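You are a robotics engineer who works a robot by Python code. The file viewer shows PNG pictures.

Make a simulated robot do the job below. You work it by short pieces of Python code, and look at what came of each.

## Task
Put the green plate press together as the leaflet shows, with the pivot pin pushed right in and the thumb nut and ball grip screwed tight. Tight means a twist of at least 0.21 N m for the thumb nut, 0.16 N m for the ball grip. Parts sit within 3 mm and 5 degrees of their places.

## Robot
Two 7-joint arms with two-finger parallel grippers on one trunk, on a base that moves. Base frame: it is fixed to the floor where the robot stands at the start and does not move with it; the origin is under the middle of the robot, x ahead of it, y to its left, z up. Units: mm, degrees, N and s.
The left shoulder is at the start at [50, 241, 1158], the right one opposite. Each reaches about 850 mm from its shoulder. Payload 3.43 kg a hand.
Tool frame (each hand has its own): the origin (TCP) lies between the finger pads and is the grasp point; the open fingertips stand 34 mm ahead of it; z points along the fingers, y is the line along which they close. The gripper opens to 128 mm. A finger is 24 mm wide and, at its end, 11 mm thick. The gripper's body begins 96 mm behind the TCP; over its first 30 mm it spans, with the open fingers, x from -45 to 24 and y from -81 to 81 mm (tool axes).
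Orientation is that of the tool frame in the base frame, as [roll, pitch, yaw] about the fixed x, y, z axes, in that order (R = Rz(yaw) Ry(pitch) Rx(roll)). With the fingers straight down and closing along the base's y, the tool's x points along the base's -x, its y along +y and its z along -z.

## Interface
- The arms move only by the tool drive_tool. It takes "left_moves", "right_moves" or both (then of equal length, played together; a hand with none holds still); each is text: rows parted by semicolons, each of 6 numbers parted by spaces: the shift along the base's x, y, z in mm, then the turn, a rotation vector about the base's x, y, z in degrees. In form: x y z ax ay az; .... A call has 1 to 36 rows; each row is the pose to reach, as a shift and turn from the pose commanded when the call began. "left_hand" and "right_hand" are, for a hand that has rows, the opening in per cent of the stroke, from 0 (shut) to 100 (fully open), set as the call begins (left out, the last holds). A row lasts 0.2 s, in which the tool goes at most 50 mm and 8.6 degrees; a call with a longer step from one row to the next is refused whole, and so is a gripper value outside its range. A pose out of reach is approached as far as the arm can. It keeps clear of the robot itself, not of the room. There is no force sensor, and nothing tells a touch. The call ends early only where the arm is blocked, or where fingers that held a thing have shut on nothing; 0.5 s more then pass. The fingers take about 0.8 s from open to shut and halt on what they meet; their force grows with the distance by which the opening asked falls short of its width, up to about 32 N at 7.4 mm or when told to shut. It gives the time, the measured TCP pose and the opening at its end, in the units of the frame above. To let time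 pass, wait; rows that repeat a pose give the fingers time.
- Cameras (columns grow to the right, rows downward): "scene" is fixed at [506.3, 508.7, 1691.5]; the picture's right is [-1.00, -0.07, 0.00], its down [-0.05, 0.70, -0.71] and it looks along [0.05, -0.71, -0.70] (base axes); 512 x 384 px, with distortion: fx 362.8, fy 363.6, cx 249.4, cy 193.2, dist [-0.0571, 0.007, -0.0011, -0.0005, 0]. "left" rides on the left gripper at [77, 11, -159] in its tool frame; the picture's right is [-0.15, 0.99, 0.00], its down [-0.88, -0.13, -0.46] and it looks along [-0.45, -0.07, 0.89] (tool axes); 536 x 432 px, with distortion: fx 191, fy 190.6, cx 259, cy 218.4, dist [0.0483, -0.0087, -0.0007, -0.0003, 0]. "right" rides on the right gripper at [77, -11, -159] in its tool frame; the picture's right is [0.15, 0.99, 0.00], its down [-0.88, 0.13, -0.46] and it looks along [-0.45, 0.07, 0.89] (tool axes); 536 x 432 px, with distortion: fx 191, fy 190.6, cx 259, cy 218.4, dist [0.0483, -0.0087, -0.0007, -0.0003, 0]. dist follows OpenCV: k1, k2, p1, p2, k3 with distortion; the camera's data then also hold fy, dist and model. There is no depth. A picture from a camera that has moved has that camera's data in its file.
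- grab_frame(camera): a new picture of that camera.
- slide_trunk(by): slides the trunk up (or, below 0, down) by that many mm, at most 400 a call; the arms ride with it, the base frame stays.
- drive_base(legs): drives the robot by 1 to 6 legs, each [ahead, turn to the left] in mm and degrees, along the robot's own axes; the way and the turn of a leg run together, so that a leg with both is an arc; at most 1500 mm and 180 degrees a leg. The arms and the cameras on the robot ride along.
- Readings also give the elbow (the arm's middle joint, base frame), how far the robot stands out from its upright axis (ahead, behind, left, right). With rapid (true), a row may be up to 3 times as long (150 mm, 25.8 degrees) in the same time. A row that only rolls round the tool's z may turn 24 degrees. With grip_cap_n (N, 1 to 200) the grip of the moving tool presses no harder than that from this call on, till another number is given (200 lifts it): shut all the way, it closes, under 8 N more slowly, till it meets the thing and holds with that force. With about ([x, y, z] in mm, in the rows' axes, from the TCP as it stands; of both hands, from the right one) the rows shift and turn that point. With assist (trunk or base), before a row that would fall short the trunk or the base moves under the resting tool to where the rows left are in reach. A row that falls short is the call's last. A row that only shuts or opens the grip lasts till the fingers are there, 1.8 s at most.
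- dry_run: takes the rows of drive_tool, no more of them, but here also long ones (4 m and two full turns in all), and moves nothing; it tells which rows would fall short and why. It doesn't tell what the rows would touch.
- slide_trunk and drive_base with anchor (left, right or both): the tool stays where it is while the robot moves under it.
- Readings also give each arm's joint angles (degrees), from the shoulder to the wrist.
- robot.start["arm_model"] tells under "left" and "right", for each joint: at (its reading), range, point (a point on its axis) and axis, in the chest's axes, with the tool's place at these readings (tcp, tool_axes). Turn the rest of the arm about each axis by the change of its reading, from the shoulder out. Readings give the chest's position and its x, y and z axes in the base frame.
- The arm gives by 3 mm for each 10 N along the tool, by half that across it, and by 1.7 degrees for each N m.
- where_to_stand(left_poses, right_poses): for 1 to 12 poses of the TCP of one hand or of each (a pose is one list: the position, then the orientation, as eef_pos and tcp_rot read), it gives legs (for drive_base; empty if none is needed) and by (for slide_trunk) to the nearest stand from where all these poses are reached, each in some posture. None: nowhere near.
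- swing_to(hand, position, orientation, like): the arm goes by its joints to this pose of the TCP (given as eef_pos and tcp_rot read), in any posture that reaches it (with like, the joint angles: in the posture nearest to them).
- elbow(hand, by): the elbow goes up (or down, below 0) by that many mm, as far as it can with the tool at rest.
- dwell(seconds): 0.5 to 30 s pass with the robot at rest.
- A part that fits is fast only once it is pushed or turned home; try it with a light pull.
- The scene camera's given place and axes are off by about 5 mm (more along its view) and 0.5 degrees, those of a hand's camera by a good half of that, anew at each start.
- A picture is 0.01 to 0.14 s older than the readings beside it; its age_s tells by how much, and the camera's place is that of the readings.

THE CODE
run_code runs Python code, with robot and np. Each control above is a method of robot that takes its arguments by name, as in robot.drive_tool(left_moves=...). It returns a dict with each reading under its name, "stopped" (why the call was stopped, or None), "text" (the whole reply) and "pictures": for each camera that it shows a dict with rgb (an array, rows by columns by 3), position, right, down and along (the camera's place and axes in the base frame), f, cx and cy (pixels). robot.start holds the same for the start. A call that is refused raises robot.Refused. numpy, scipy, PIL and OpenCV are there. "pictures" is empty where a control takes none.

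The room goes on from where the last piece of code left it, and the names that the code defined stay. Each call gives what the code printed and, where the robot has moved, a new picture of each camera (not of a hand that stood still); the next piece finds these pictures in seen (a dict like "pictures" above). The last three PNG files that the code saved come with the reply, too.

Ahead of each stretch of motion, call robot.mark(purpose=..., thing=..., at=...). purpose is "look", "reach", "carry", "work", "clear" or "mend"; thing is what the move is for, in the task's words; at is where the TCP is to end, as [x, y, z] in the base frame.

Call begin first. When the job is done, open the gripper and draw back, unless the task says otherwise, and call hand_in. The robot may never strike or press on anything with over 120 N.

Request:
begin()

```text
The code runs in /workdir/runs/start0.
clock: 0.0
left_eef_pos: [352.7, 120.0, 1240.0]
left_tcp_rot: [-179.9, 0.0, -179.8]
left_width: 127.8
left_joint angles: [128.5, 28.7, -79.3, 91.3, 127.9, -115.2, 74.8]
left_elbow: [269.1, 372.0, 1335.8]
right_eef_pos: [330.9, -171.8, 1290.5]
right_tcp_rot: [179.9, 0.0, 180.0]
right_width: 128.0
right_joint angles: [148.4, 34.1, -98.4, 87.6, -40.4, 115.2, -118.5]
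right_elbow: [193.5, -399.5, 1383.6]
trunk travel left (down, up): [-329.0, 72.0]
robot x, y, heading: [-0.7, 0.2, -0.1]
stands out: [398.0, 280.0, 439.0, 465.0]
chest position: [-0.4, -0.2, 1158.8]
chest axes: [[1.0, 0.0, 0.0], [0.0, 1.0, 0.0], [0.0, 0.0, 1.0]]
at 0 s; pictures: scene, right, left
```

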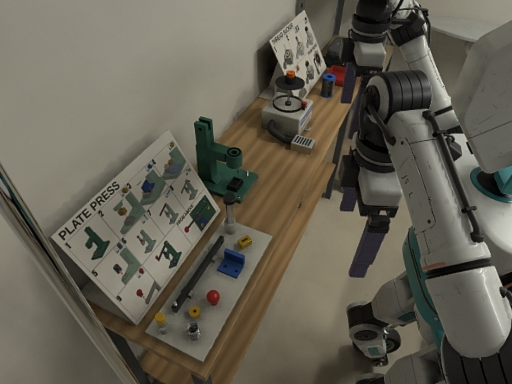

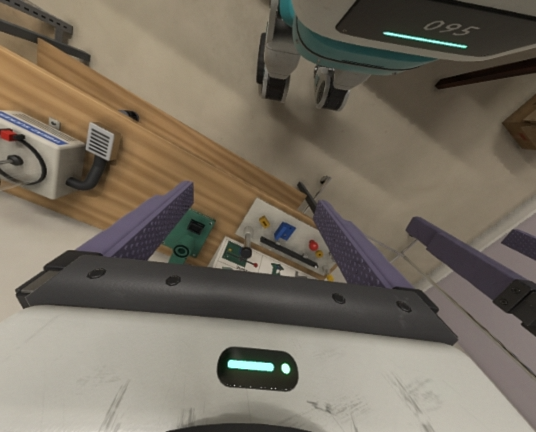

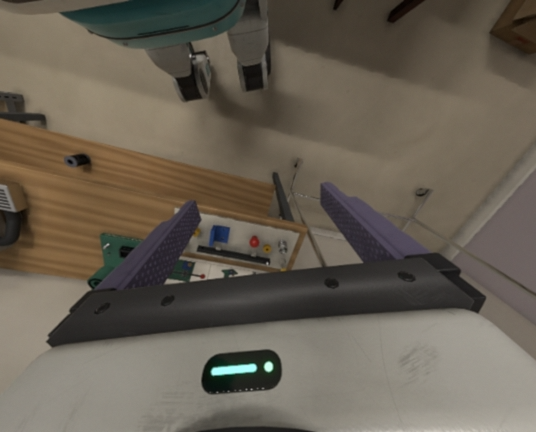

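```python
from PIL import Image
import cv2
print(robot.start.keys())
P=robot.start['pictures']
for k,v in P.items():
    print(k,{a:(b if a!='rgb' else b.shape) for a,b in v.items()})
def crop(img,box,s,name):
    im=Image.fromarray(img).crop(box); im=im.resize((int(im.width*s),int(im.height*s)),Image.LANCZOS); im.save(name)
crop(P['scene']['rgb'],(40,120,230,330),5,'a.png')
crop(P['scene']['rgb'],(130,190,290,370),6,'b.png')
crop(P['scene']['rgb'],(170,100,290,240),7,'c.png')
print(robot.start['arm_model'])
print(robot.start['text'])
```

```text
dict_keys(['stopped', 'text', 'clock', 'left_eef_pos', 'left_tcp_rot', 'left_width', 'left_joint angles', 'left_elbow', 'right_eef_pos', 'right_tcp_rot', 'right_width', 'right_joint angles', 'right_elbow', 'trunk travel left (down, up)', 'robot x, y, heading', 'stands out', 'chest position', 'chest axes', 'pictures', 'arm_model'])
scene {'position': array([ 506.3,  508.7, 1691.5]), 'right': array([-0.9973, -0.0736,  0.    ]), 'down': array([-0.0517,  0.7006, -0.7116]), 'along': array([ 0.0524, -0.7097, -0.7025]), 'f': 362.8, 'cx': 249.4, 'cy': 193.2, 'fy': 363.6, 'dist': array([-0.0571,  0.007 , -0.0011, -0.0005,  0.    ]), 'model': 'radial', 'age_s': 0.126, 'rgb': (384, 512, 3)}
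right {'position': array([ 253.7, -184.1, 1449.6]), 'right': array([-0.1466,  0.9892,  0.0013]), 'down': array([0.8808, 0.13  , 0.4553]), 'along': array([ 0.4503,  0.0678, -0.8903]), 'f': 191.0, 'cx': 259.0, 'cy': 218.4, 'fy': 190.6, 'dist': array([ 0.0483, -0.0087, -0.0007, -0.0003,  0.    ]), 'model': 'radial', 'age_s': 0.13, 'rgb': (432, 536, 3)}
left {'position': array([ 275.7,  133.3, 1399.4]), 'right': array([ 0.1443,  0.9895, -0.0014]), 'down': array([ 0.8804, -0.1276,  0.4567]), 'along': array([ 0.4517, -0.0671, -0.8896]), 'f': 191.0, 'cx': 259.0, 'cy': 218.4, 'fy': 190.6, 'dist': array([ 0.0483, -0.0087, -0.0007, -0.0003,  0.    ]), 'model': 'radial', 'age_s': 0.136, 'rgb': (432, 536, 3)}
{'left': {'at': [128.49, 28.73, -79.29, 91.32, 127.92, -115.17, 74.84], 'range': [[-66.0, 170.0], [-23.0, 147.0], [-147.0, 147.0], [2.0, 144.0], [-164.0, 164.0], [-115.0, 115.0], [-172.0, 172.0]], 'point': [[50.0, 176.7, 0.0], [50.0, 241.1, 0.0], [113.8, 285.9, 50.8], [267.8, 372.9, 178.0], [304.6, 298.4, 230.0], [353.1, 120.4, 317.1], [353.2, 120.3, 262.1]], 'axis': [[0.0, -1.0, 0.0], [-0.6224, 0.0, 0.7827], [-0.6863, -0.4807, -0.5457], [0.6815, -0.163, -0.7135], [-0.2382, 0.8724, -0.4268], [-0.9647, -0.2633, 0.0001], [-0.0003, 0.0016, 1.0]], 'slides': [False, False, False, False, False, False, False], 'tcp': [353.2, 120.0, 81.1], 'tool_axes': [[-1.0, -0.0019, -0.0003], [-0.0019, 1.0, -0.0016], [0.0003, -0.0016, -1.0]]}, 'right': {'at': [148.43, 34.13, -98.37, 87.59, -40.44, 115.16, -118.51], 'range': [[-66.0, 170.0], [-23.0, 147.0], [-147.0, 147.0], [2.0, 144.0], [-164.0, 164.0], [-115.0, 115.0], [-172.0, 172.0]], 'point': [[50.0, -176.8, 0.0], [50.0, -241.2, 0.0], [90.3, -293.3, 65.6], [192.6, -398.7, 226.6], [242.5, -334.3, 281.2], [330.7, -172.2, 368.1], [330.7, -172.1, 313.1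]], 'axis': [[0.0, -1.0, 0.0], [0.852, 0.0, -0.5235], [0.4334, -0.561, 0.7053], [-0.8002, 0.1205, 0.5875], [0.4325, 0.7947, 0.426], [-0.8785, 0.4777, 0.0008], [-0.0003, 0.0012, -1.0]], 'slides': [False, False, False, False, False, False, False], 'tcp': [330.6, -171.9, 132.1], 'tool_axes': [[-1.0, 0.0005, 0.0003], [0.0005, 1.0, 0.0012], [-0.0003, 0.0012, -1.0]]}}
clock: 0.0
left_eef_pos: [352.7, 120.0, 1240.0]
left_tcp_rot: [-179.9, 0.0, -179.8]
left_width: 127.8
left_joint angles: [128.5, 28.7, -79.3, 91.3, 127.9, -115.2, 74.8]
left_elbow: [269.1, 372.0, 1335.8]
right_eef_pos: [330.9, -171.8, 1290.5]
right_tcp_rot: [179.9, 0.0, 180.0]
right_width: 128.0
right_joint angles: [148.4, 34.1, -98.4, 87.6, -40.4, 115.2, -118.5]
right_elbow: [193.5, -399.5, 1383.6]
trunk travel left (down, up): [-329.0, 72.0]
robot x, y, heading: [-0.7, 0.2, -0.1]
stands out: [398.0, 280.0, 439.0, 465.0]
chest position: [-0.4, -0.2, 1158.8]
chest axes: [[1.0, 0.0, 0.0], [0.0, 1.0, 0.0], [0.0, 0.0, 1.0]]
at 0 s; pictures: a.png, b.png, c.png
```

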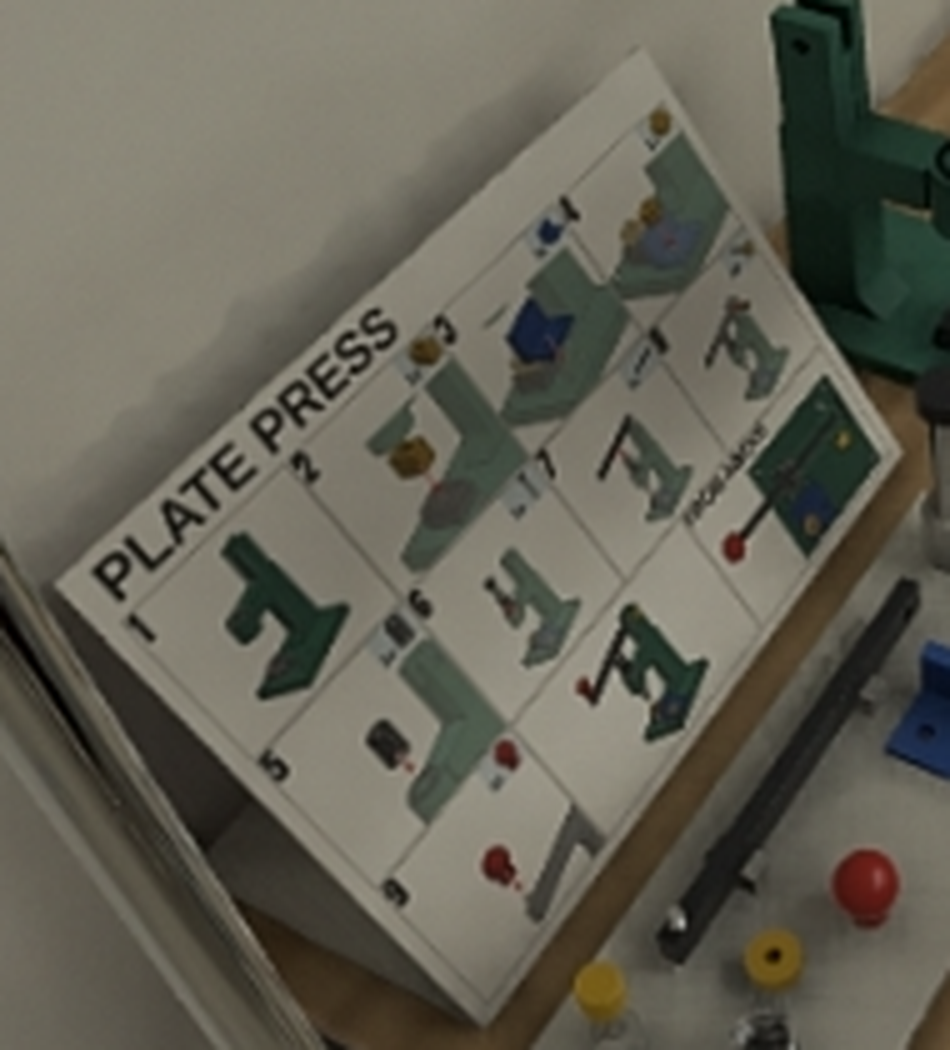

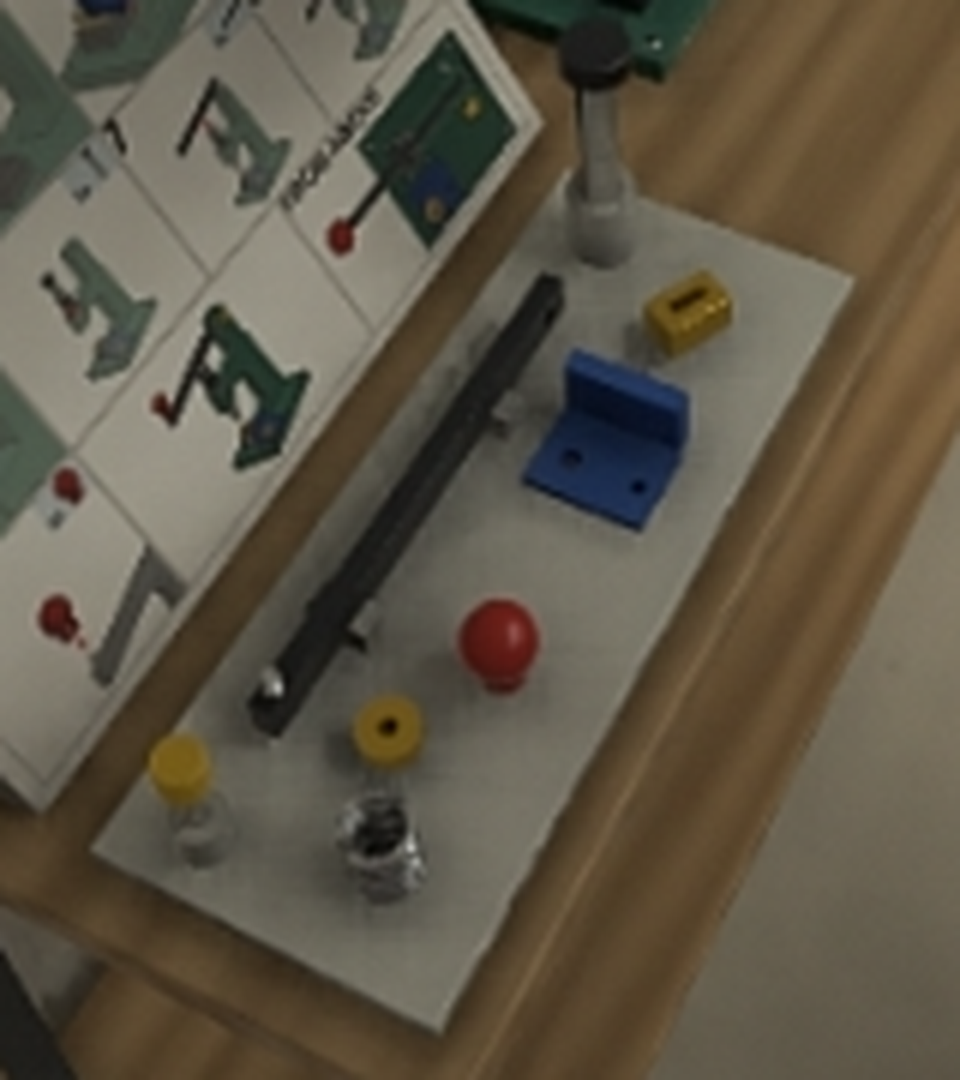

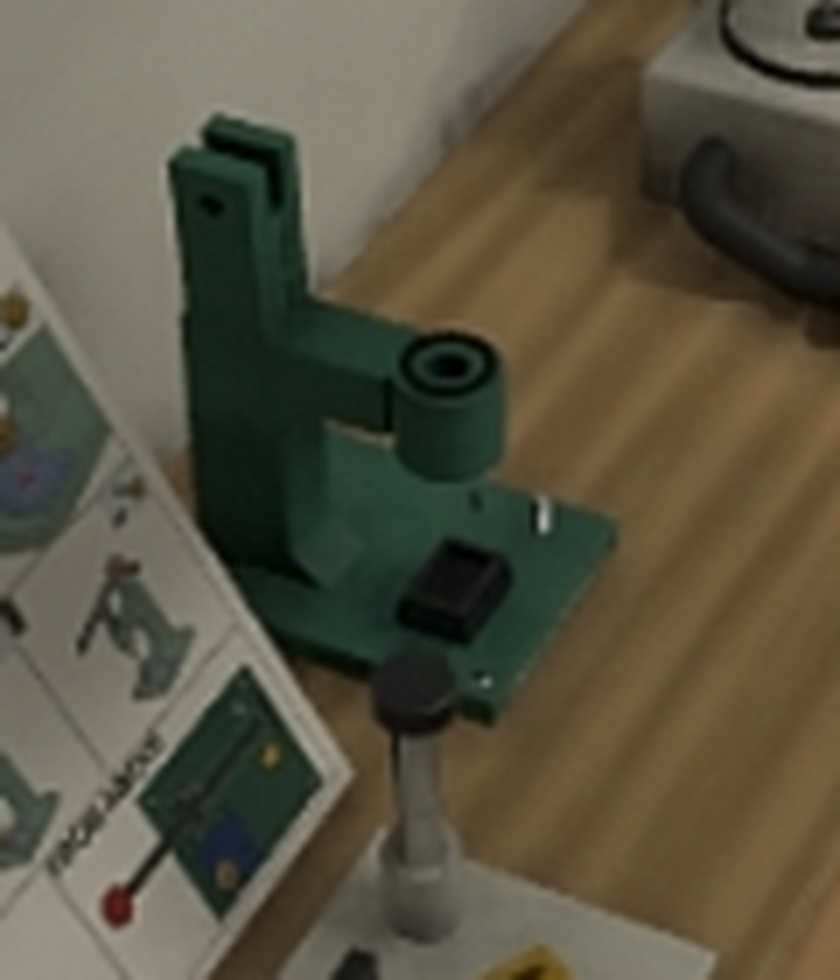

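```python
from scipy.spatial.transform import Rotation as Rot
def grab(cam,n=1):
    fs=[robot.grab_frame(camera=cam)['pictures'][cam] for i in range(n)]
    c=dict(fs[-1]); c['rgb']=np.clip(np.mean([f['rgb'].astype(float) for f in fs],0)+.5,0,255).astype(np.uint8); return c
def K(c): return np.array([[c['f'],0,c['cx']],[0,c['fy'],c['cy']],[0,0,1.]])
def Rc(c):
    M=np.array([c['right'],c['down'],c['along']],float); u,s,vt=np.linalg.svd(M); return u@vt
def ray(c,uv):
    p=cv2.undistortPointsIter(np.array([[uv]],float),K(c),np.array(c['dist'],float),None,None,(3,100,1e-9))[0,0]
    d=Rc(c).T@np.array([p[0],p[1],1]); return np.array(c['position'],float),d/np.linalg.norm(d)
def proj(c,X):
    X=np.atleast_2d(np.array(X,float)); Y=(X-c['position'])@Rc(c).T
    return cv2.projectPoints(Y,np.zeros(3),np.zeros(3),K(c),np.array(c['dist'],float))[0][:,0]
def onz(c,uv,z):
    o,d=ray(c,uv); return o+d*(z-o[2])/d[2]
def tri(obs):
    A=np.zeros((3,3));b=np.zeros(3)
    for c,uv in obs:
        o,d=ray(c,uv);M=np.eye(3)-np.outer(d,d);A+=M;b+=M@o
    X=np.linalg.solve(A,b)
    return X,[np.round(proj(c,X)[0]-uv,1) for c,uv in obs]
from PIL import ImageDraw
def zoom(c,box,s,name,gam=1.0,step=10,pts=None,lines=None):
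    img=c['rgb'] if isinstance(c,dict) else c
    img=(255*(img/255.)**gam).astype(np.uint8)
    im=Image.fromarray(img).crop(box); im=im.resize((int(im.width*s),int(im.height*s)),Image.BICUBIC)
    d=ImageDraw.Draw(im)
    T=lambda p:((p[0]+.5-box[0])*s,(p[1]+.5-box[1])*s)
    if step:
        for x in range((box[0]//step+1)*step,box[2],step):
            X=T((x,0))[0]; d.line([(X,0),(X,8)],fill=(255,255,0)); d.text((X+2,8),str(x),fill=(255,255,0))
            for y in range((box[1]//step+1)*step,box[3],step):
                Y=T((0,y))[1]; d.point([(X,Y),(X+1,Y),(X,Y+1),(X+1,Y+1)],fill=(255,255,0))
        for y in range((box[1]//step+1)*step,box[3],step):
            Y=T((0,y))[1]; d.line([(0,Y),(8,Y)],fill=(255,255,0)); d.text((10,Y-5),str(y),fill=(255,255,0))
    if pts is not None:
        for p in pts:
            X,Y=T(p); d.line([(X-4,Y),(X+4,Y)],fill=(255,0,255)); d.line([(X,Y-4),(X,Y+4)],fill=(255,0,255))
    if lines is not None:
        for L in lines: d.line([T(p) for p in L],fill=(255,0,255))
    im.save(name)
S0=grab('scene',12);L0=grab('left',12);R0=grab('right',12)
zoom(S0,(130,100,290,370),4,'a.png',.7)
zoom(L0,(80,190,320,300),5,'b.png',.7)
zoom(R0,(150,180,350,300),6,'c.png',.7)
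```

```text
at 0 s; pictures: a.png, b.png, c.png
```

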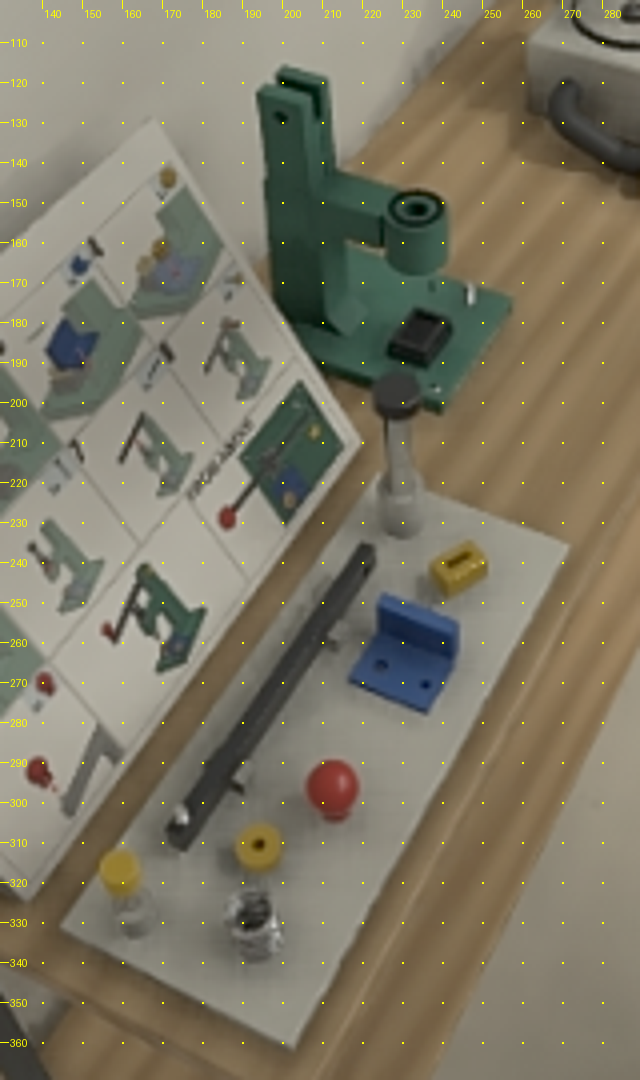

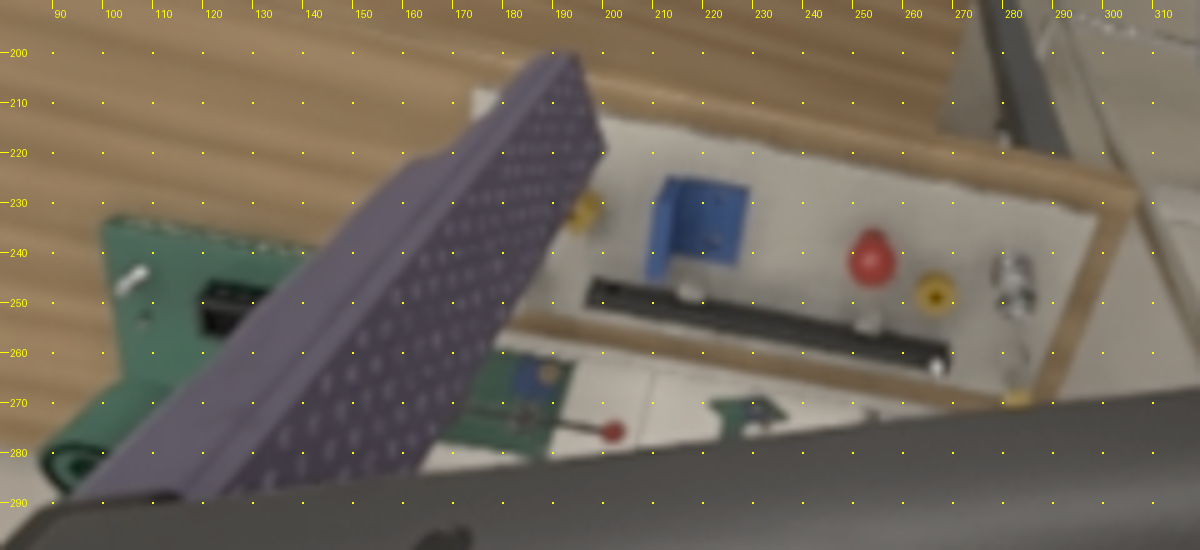

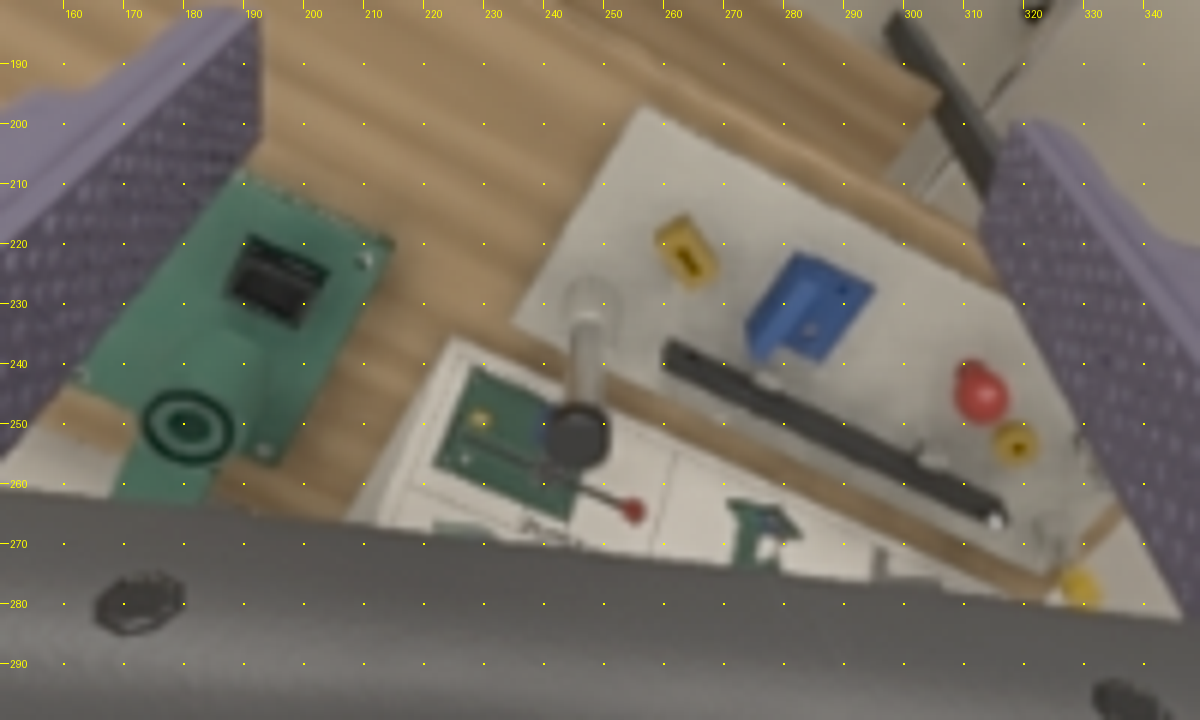

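```python
np.set_printoptions(precision=1,suppress=True)
F={'ball':[(S0,(212.4,296)),(L0,(253.7,242)),(R0,(313,245.5))],
'nut hole':[(S0,(194,310.5)),(L0,(266.6,249)),(R0,(319.2,254))],
'mat FR':[(S0,(272,235.7)),(L0,(174,207.4)),(R0,(256.3,196.5))],
'mat FL':[(S0,(202.8,362)),(L0,(298.8,232.5))],
'mat BR':[(S0,(225,217.5)),(R0,(234.3,233))],
'mat BL':[(S0,(144.3,331)),(R0,(322,275))],
'ram top':[(S0,(228.6,197)),(R0,(245.6,252.5))],
'guide':[(S0,(233.6,151.4)),(R0,(180.6,250.6)),(L0,(96.5,283))],
'pin top':[(S0,(159.3,316.5)),(R0,(330,278))],
'base FL':[(S0,(240,200.5)),(R0,(215.2,220))],
'base FR':[(S0,(257.8,174)),(L0,(100,233.5))],
'stud top':[(S0,(247,170.7)),(L0,(103,248))],
'die':[(S0,(244,239.3)),(R0,(264,222.8))],
'leverstud':[(S0,(174.6,302.5)),(L0,(266.7,263)),(R0,(315.5,266.3))],
'leaflet BR':[(S0,(220,210.5)),(R0,(224.7,235.3))],
}
for k,v in F.items(): print(k,*tri(v))
src=np.float32([[50.5,235.8],[167.8,128.5],[220,210.5],[136,325]])
dst=np.float32([[0,0],[1400,0],[1400,1000],[0,1000]])
H=cv2.getPerspectiveTransform(src,dst)
im=cv2.warpPerspective(S0['rgb'],H,(1400,1000),flags=cv2.INTER_LANCZOS4)
Image.fromarray((255*(im/170.).clip(0,1)**.8).astype(np.uint8)).save('a.png')
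```

```text
ball [624.8  64.1 882.5] [array([2.4, 2. ]), array([-0.,  1.]), array([-1. ,  0.9])]
nut hole [665.1 101.5 873.1] [array([2.4, 2.1]), array([-0.1,  0.9]), array([-1.,  1.])]
mat FR [ 481.7 -163.2  851. ] [array([2.5, 1.3]), array([0.6, 1. ]), array([-1.3,  1.2])]
mat FL [630.4 213.  851.1] [array([1.4, 1.9]), array([-0.8,  1.3])]
mat BR [ 631.8 -221.   854.7] [array([1.1, 1.1]), array([-0.7,  1.1])]
mat BL [780.2 153.  855.1] [array([1.6, 1.4]), array([-0.6,  1.1])]
ram top [ 609.4 -174.1  991.9] [array([1.4, 1.5]), array([-1. ,  1.6])]
guide [ 614.  -359.2 1004.4] [array([1.5, 0.8]), array([-1.5,  0.1]), array([1.7, 1.3])]
pin top [731.5 146.8 923.4] [array([2.1, 1.9]), array([-0.9,  1.5])]
base FL [ 590.2 -293.2  855.9] [array([1.7, 1.6]), array([-1.2,  1.8])]
base FR [ 547.4 -459.   827.8] [array([0.1, 0.8]), array([-1. ,  0.5])]
stud top [ 584.6 -439.5  861.6] [array([0., 0.]), array([-0.1,  0. ])]
die [ 563.5 -123.4  877.2] [array([1.7, 1.3]), array([-0.9,  1.5])]
leverstud [710.9  95.  890.9] [array([2.7, 2.7]), array([-0.2,  1.1]), array([-1. ,  1.1])]
leaflet BR [ 652.3 -256.   846.5] [array([1.1, 1.1]), array([-0.8,  1.1])]
at 0 s; pictures: a.png
```

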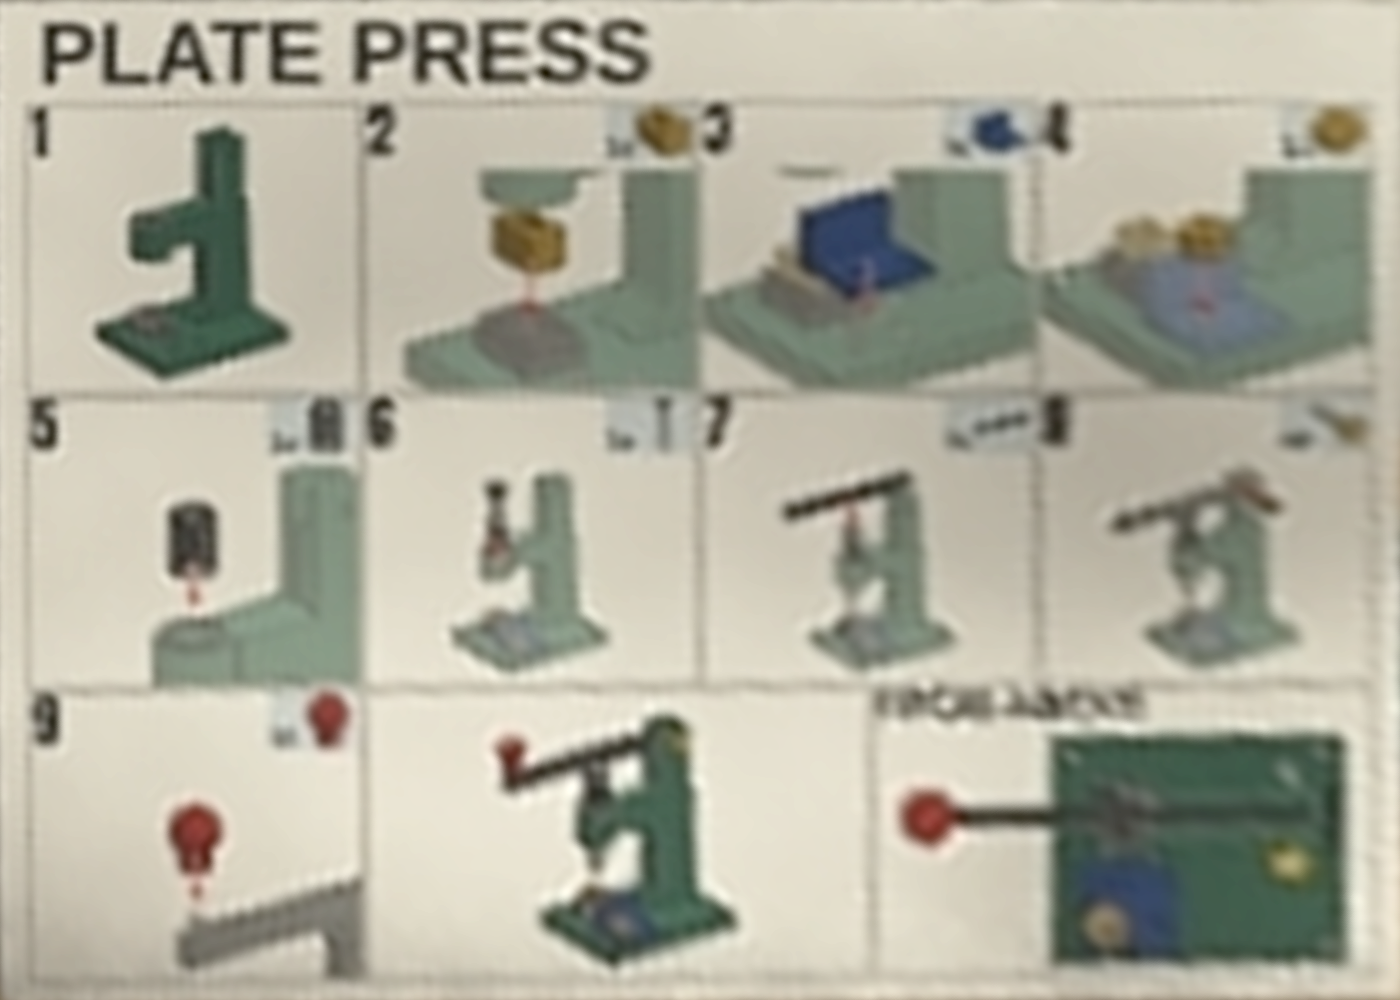

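```python
zoom(L0,(0,0,536,300),2.8,'a.png',.7,step=20)
zoom(R0,(0,0,536,300),2.8,'b.png',.7,step=20)
zoom(S0,(0,0,512,384),2.8,'c.png',.7,step=20)
```

```text
at 0 s; pictures: a.png, b.png, c.png
```

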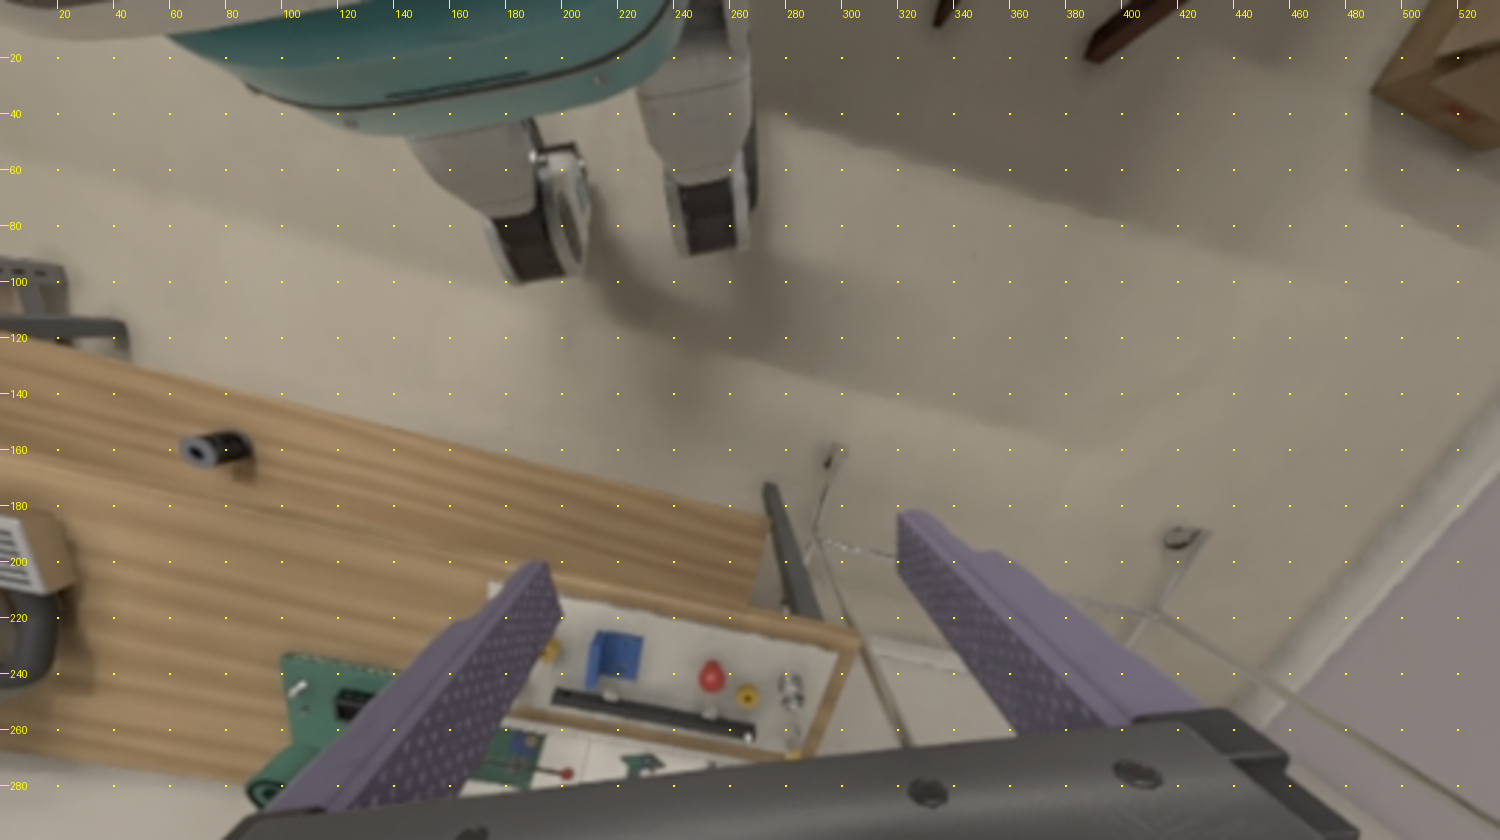

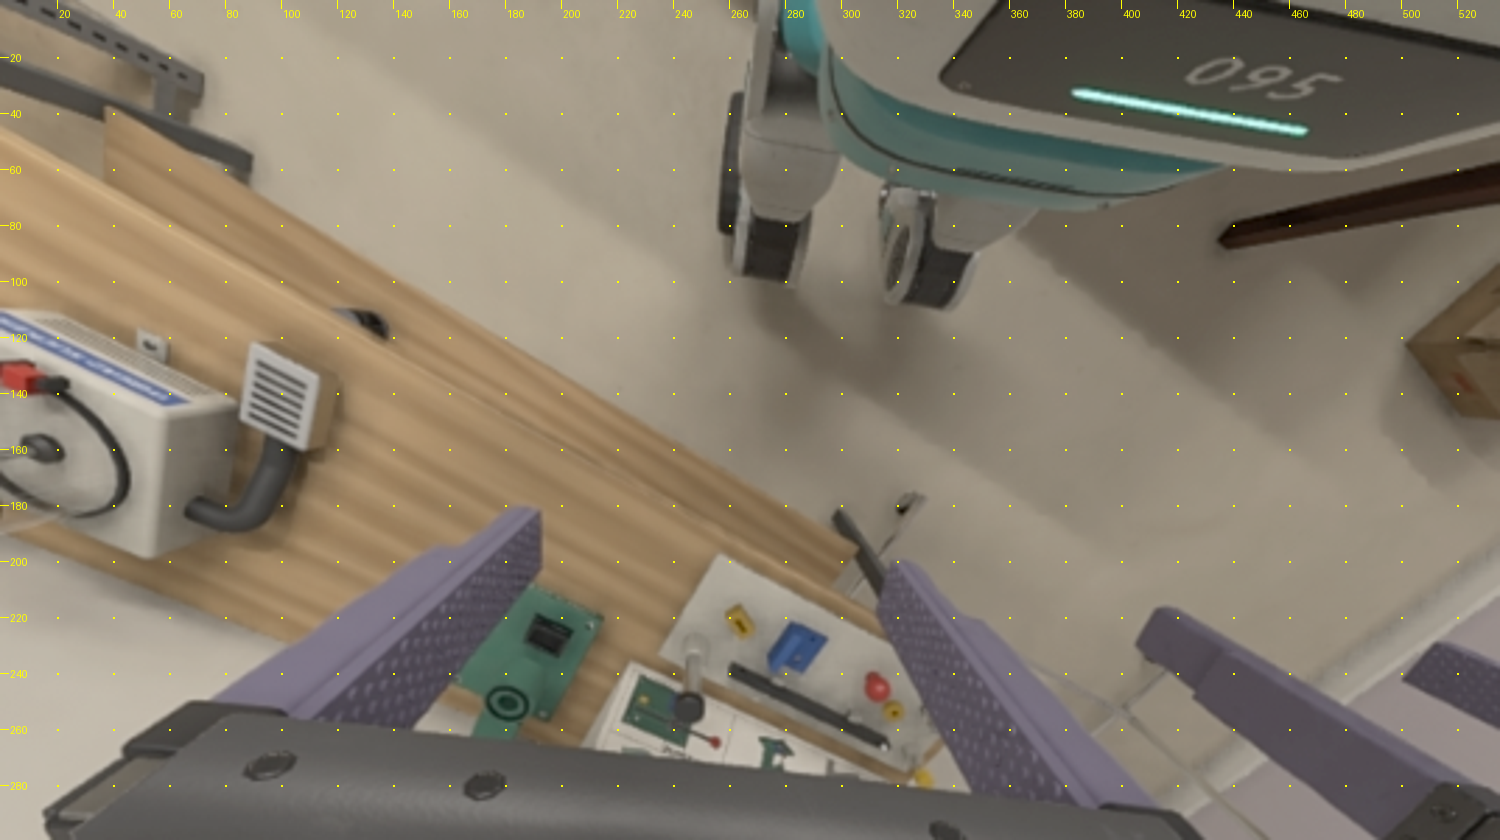

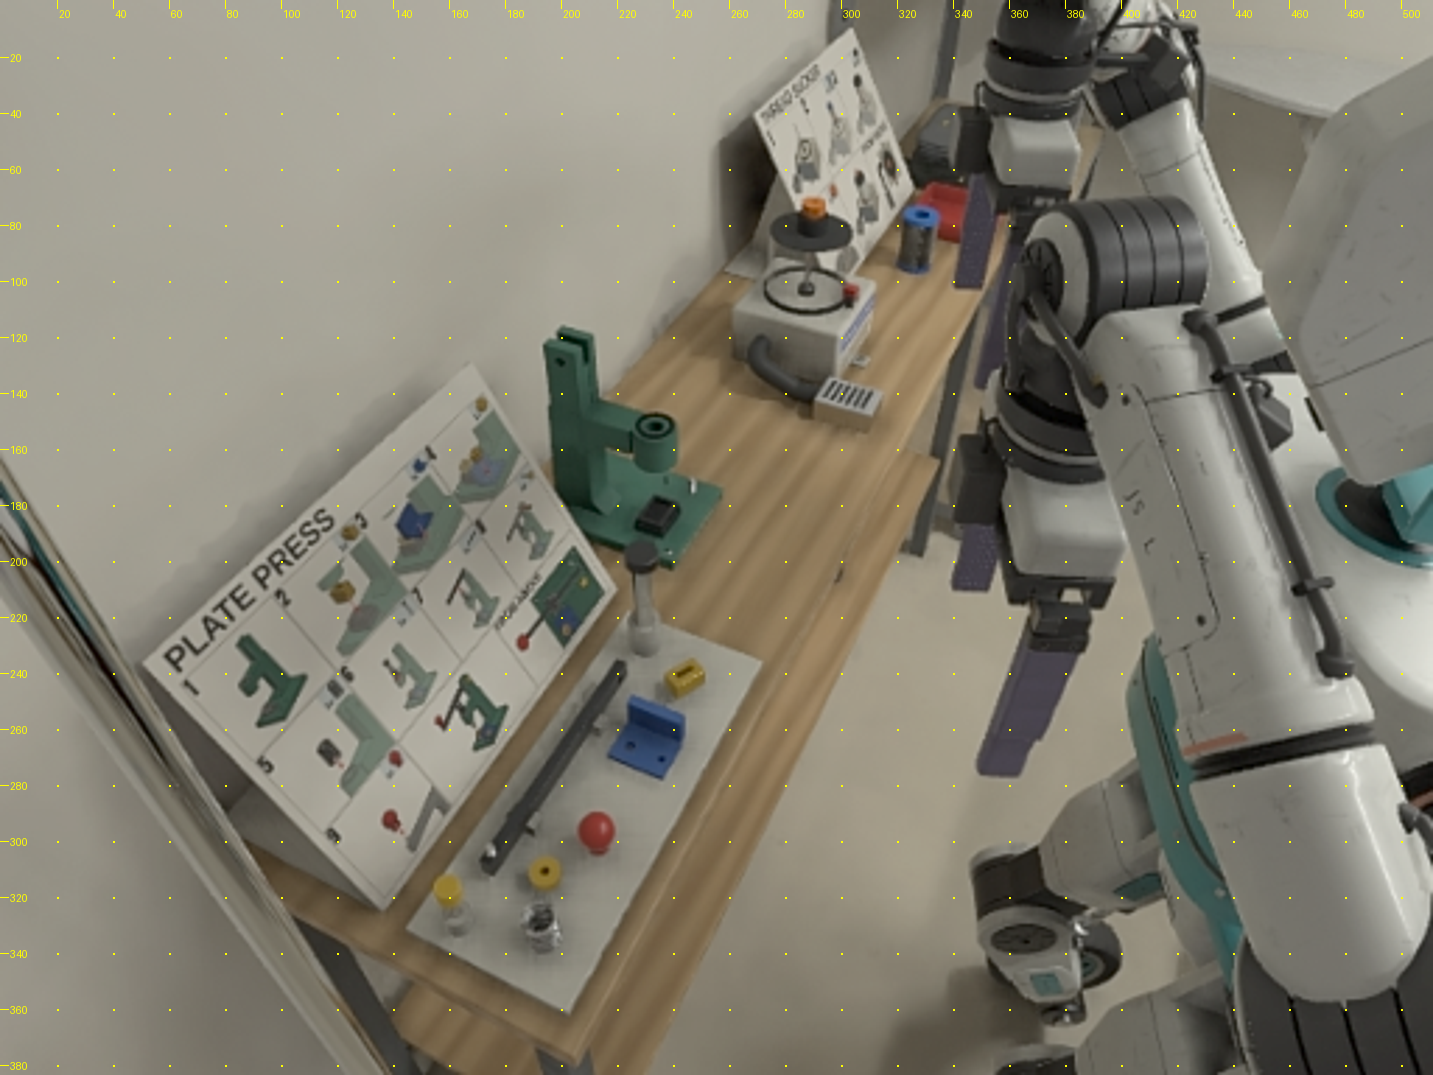

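```python
th=np.radians(-21.6); N=np.array([np.cos(th),np.sin(th),0]); U=np.array([-np.sin(th),np.cos(th),0]); Z=np.array([0,0,1.])
ns=lambda X:np.array([X@N,X@U,X[2]])
G={'kneeR':[(L0,(190,99)),(R0,(275,99))],'kneeL':[(L0,(254,89)),(R0,(328,109))],
'legfoot':[(L0,(274,172)),(R0,(299,181))],'rackfoot':[(L0,(300,158)),(R0,(329,176))],
'rackpole0':[(L0,(291,192)),(R0,(307,199))],'rack2':[(L0,(412,217)),(R0,(401,252))],
'corner':[(L0,(307,228)),(S0,(206,378))],'chair':[(L0,(390,20)),(R0,(437,86))],'crate':[(L0,(490,32)),(R0,(502,122))],
'sucker nozzle':[(S0,(310,148)),(R0,(113.5,134)),(L0,(5,184))],'sucker corner':[(S0,(261.5,110)),(R0,(53,199))],'sucker corner2':[(S0,(297,121)),(R0,(57,147))]}
for k,v in G.items():
    X,r=tri(v); print(k,X,ns(X),r)
for k,v in F.items():
    X,r=tri(v); print(k,ns(X))
for nm,c,uv in [('back',S0,(215,139)),('back',S0,(258,96)),('back',R0,(100,228)),('back',R0,(20,196)),('back',L0,(60,277)),('front',R0,(10,52)),('front',R0,(280,200)),('front',L0,(240,216)),('front',S0,(260,285)),('backL',S0,(82,289))]:
    print(nm,ns(onz(c,uv,850)))
# leaflet top corners: same s as bottom ones
for b,t in [((220,210.5),(167.8,128.5)),((136,325),(50.5,235.8))]:
    B=onz(S0,b,852);o,d=ray(S0,t);T=o+d*((B-o)@U)/(d@U);print(ns(B),ns(T))
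```

```text
kneeR [ 169.4 -127.6  498. ] [204.5 -56.3 498. ] [array([0., 0.]), array([ 0., -0.])]
kneeL [164.6 127.  417.7] [106.3 178.6 417.7] [array([0. , 0.5]), array([ 0.2, -0.5])]
legfoot [630.4 192.4 -31.6] [515.3 411.  -31.6] [array([-0. , -0.3]), array([-0.1,  0.3])]
rackfoot [536.8 368.7  76.8] [363.3 540.4  76.8] [array([-0. , -0.3]), array([-0.1,  0.3])]
rackpole0 [796.5 307.4 -57.7] [627.4 579.  -57.7] [array([-0.6, -2.4]), array([-0.1,  2.3])]
rack2 [1066.4 1137.3  127.3] [ 572.8 1450.   127.3] [array([-0.1, -0.5]), array([0. , 0.4])]
corner [620.  243.1 843.4] [487.  454.3 843.4] [array([-0.6,  0.9]), array([1. , 1.3])]
chair [-69.4 877.9 -17.4] [-387.7  790.7  -17.4] [array([ 0.2, -0.6]), array([-0.3,  0.4])]
crate [  61.1 1419.3  -33. ] [-465.6 1342.2  -33. ] [array([ 0.6, -1.2]), array([-0.7,  0.7])]
sucker nozzle [ 351.5 -576.3  865.6] [ 539.  -406.4  865.6] [array([2.5, 0.8]), array([-2.4, -0.2]), array([4., 3.])]
sucker corner [ 548.8 -735.4  919.8] [ 781.  -481.7  919.8] [array([0.4, 0.7]), array([-1.1,  0.7])]
sucker corner2 [ 406.3 -702.2  896.7] [ 636.3 -503.3  896.7] [array([0.8, 0.9]), array([-1.4,  1.3])]
ball [557.3 289.6 882.5]
nut hole [581.1 339.2 873.1]
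mat FR [508.   25.6 851. ]
mat FL [507.7 430.1 851.1]
mat BR [668.8  27.1 854.7]
mat BL [669.1 429.5 855.1]
ram top [630.7  62.5 991.9]
guide [ 703.1 -107.9 1004.4]
pin top [626.1 405.8 923.4]
base FL [656.7 -55.4 855.9]
base FR [ 677.9 -225.3  827.8]
stud top [ 705.4 -193.4  861.6]
die [569.4  92.7 877.2]
leverstud [626.  350.  890.9]
leaflet BR [700.7   2.1 846.5]
back [ 905.9 -319.4  850. ]
back [ 893.  -690.2  850. ]
back [ 881.1 -388.2  850. ]
back [ 878.5 -618.6  850. ]
back [ 886.1 -363.8  850. ]
front [ 481.5 -644.   850. ]
front [473.3 102.6 850. ]
front [487.6 228.2 850. ]
front [479.7 189.6 850. ]
backL [895.7 408.  850. ]
[703.4   3.7 852. ] [ 851.8    3.7 1115.6]
[703.6 424.2 852. ] [ 849.9  424.2 1116.2]
at 0 s; pictures: none, as the robot has not moved
```

```python
zoom(S0,(185,108,265,208),12,'a.png',.55)
zoom(S0,(205,185,265,285),12,'b.png',.65)
zoom(S0,(145,270,225,350),13,'c.png',.65)
def onplane(c,uv,nrm,val):
    o,d=ray(c,uv); return o+d*(val-o@nrm)/(d@nrm)
g=ns(onz(S0,(233.6,151.4),1004));print(g)
for nm,uv in [('hole',(199.4,128.6)),('top back',(193.6,122.5)),('top front',(205.5,125.8)),('bottom back',(197.5,178)),('bottom front',(211,182))]:
    print(nm,ns(onplane(S0,uv,U,g[1]+20)))
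for uv in [(240,200.5),(257.8,174),(247,175),(237.3,172),(238.5,196.5)]: print(ns(onz(S0,uv,862)))
for uv in [(215.2,220),(196,256.5),(210.5,222.7),(193.5,254.3),(162.5,242),(189,208.5)]: print(ns(onz(R0,uv,862)))
for uv in [(100,233.5),(142,239.5),(108,243),(109,252.5)]: print(ns(onz(L0,uv,862)))
```

```text
[ 709.2 -109.7 1004. ]
hole [ 811.8  -89.7 1069.1]
top back [ 830.2  -89.7 1085.3]
top front [ 789.   -89.7 1085.7]
bottom back [843.  -89.7 858. ]
bottom front [789.5 -89.7 861.1]
[662.1 -54.2 862. ]
[ 664.3 -194.   862. ]
[ 695.5 -173.2  862. ]
[ 732.5 -172.5  862. ]
[674.5 -68.1 862. ]
[644.6 -54.9 862. ]
[825.5 -53.1 862. ]
[662.5 -64.6 862. ]
[820.4 -65.1 862. ]
[ 822.8 -182.4  862. ]
[ 648.2 -148.   862. ]
[ 647.  -195.2  862. ]
[641.4 -69.  862. ]
[ 680.1 -175.3  862. ]
[ 720.2 -176.2  862. ]
at 0 s; pictures: a.png, b.png, c.png
```

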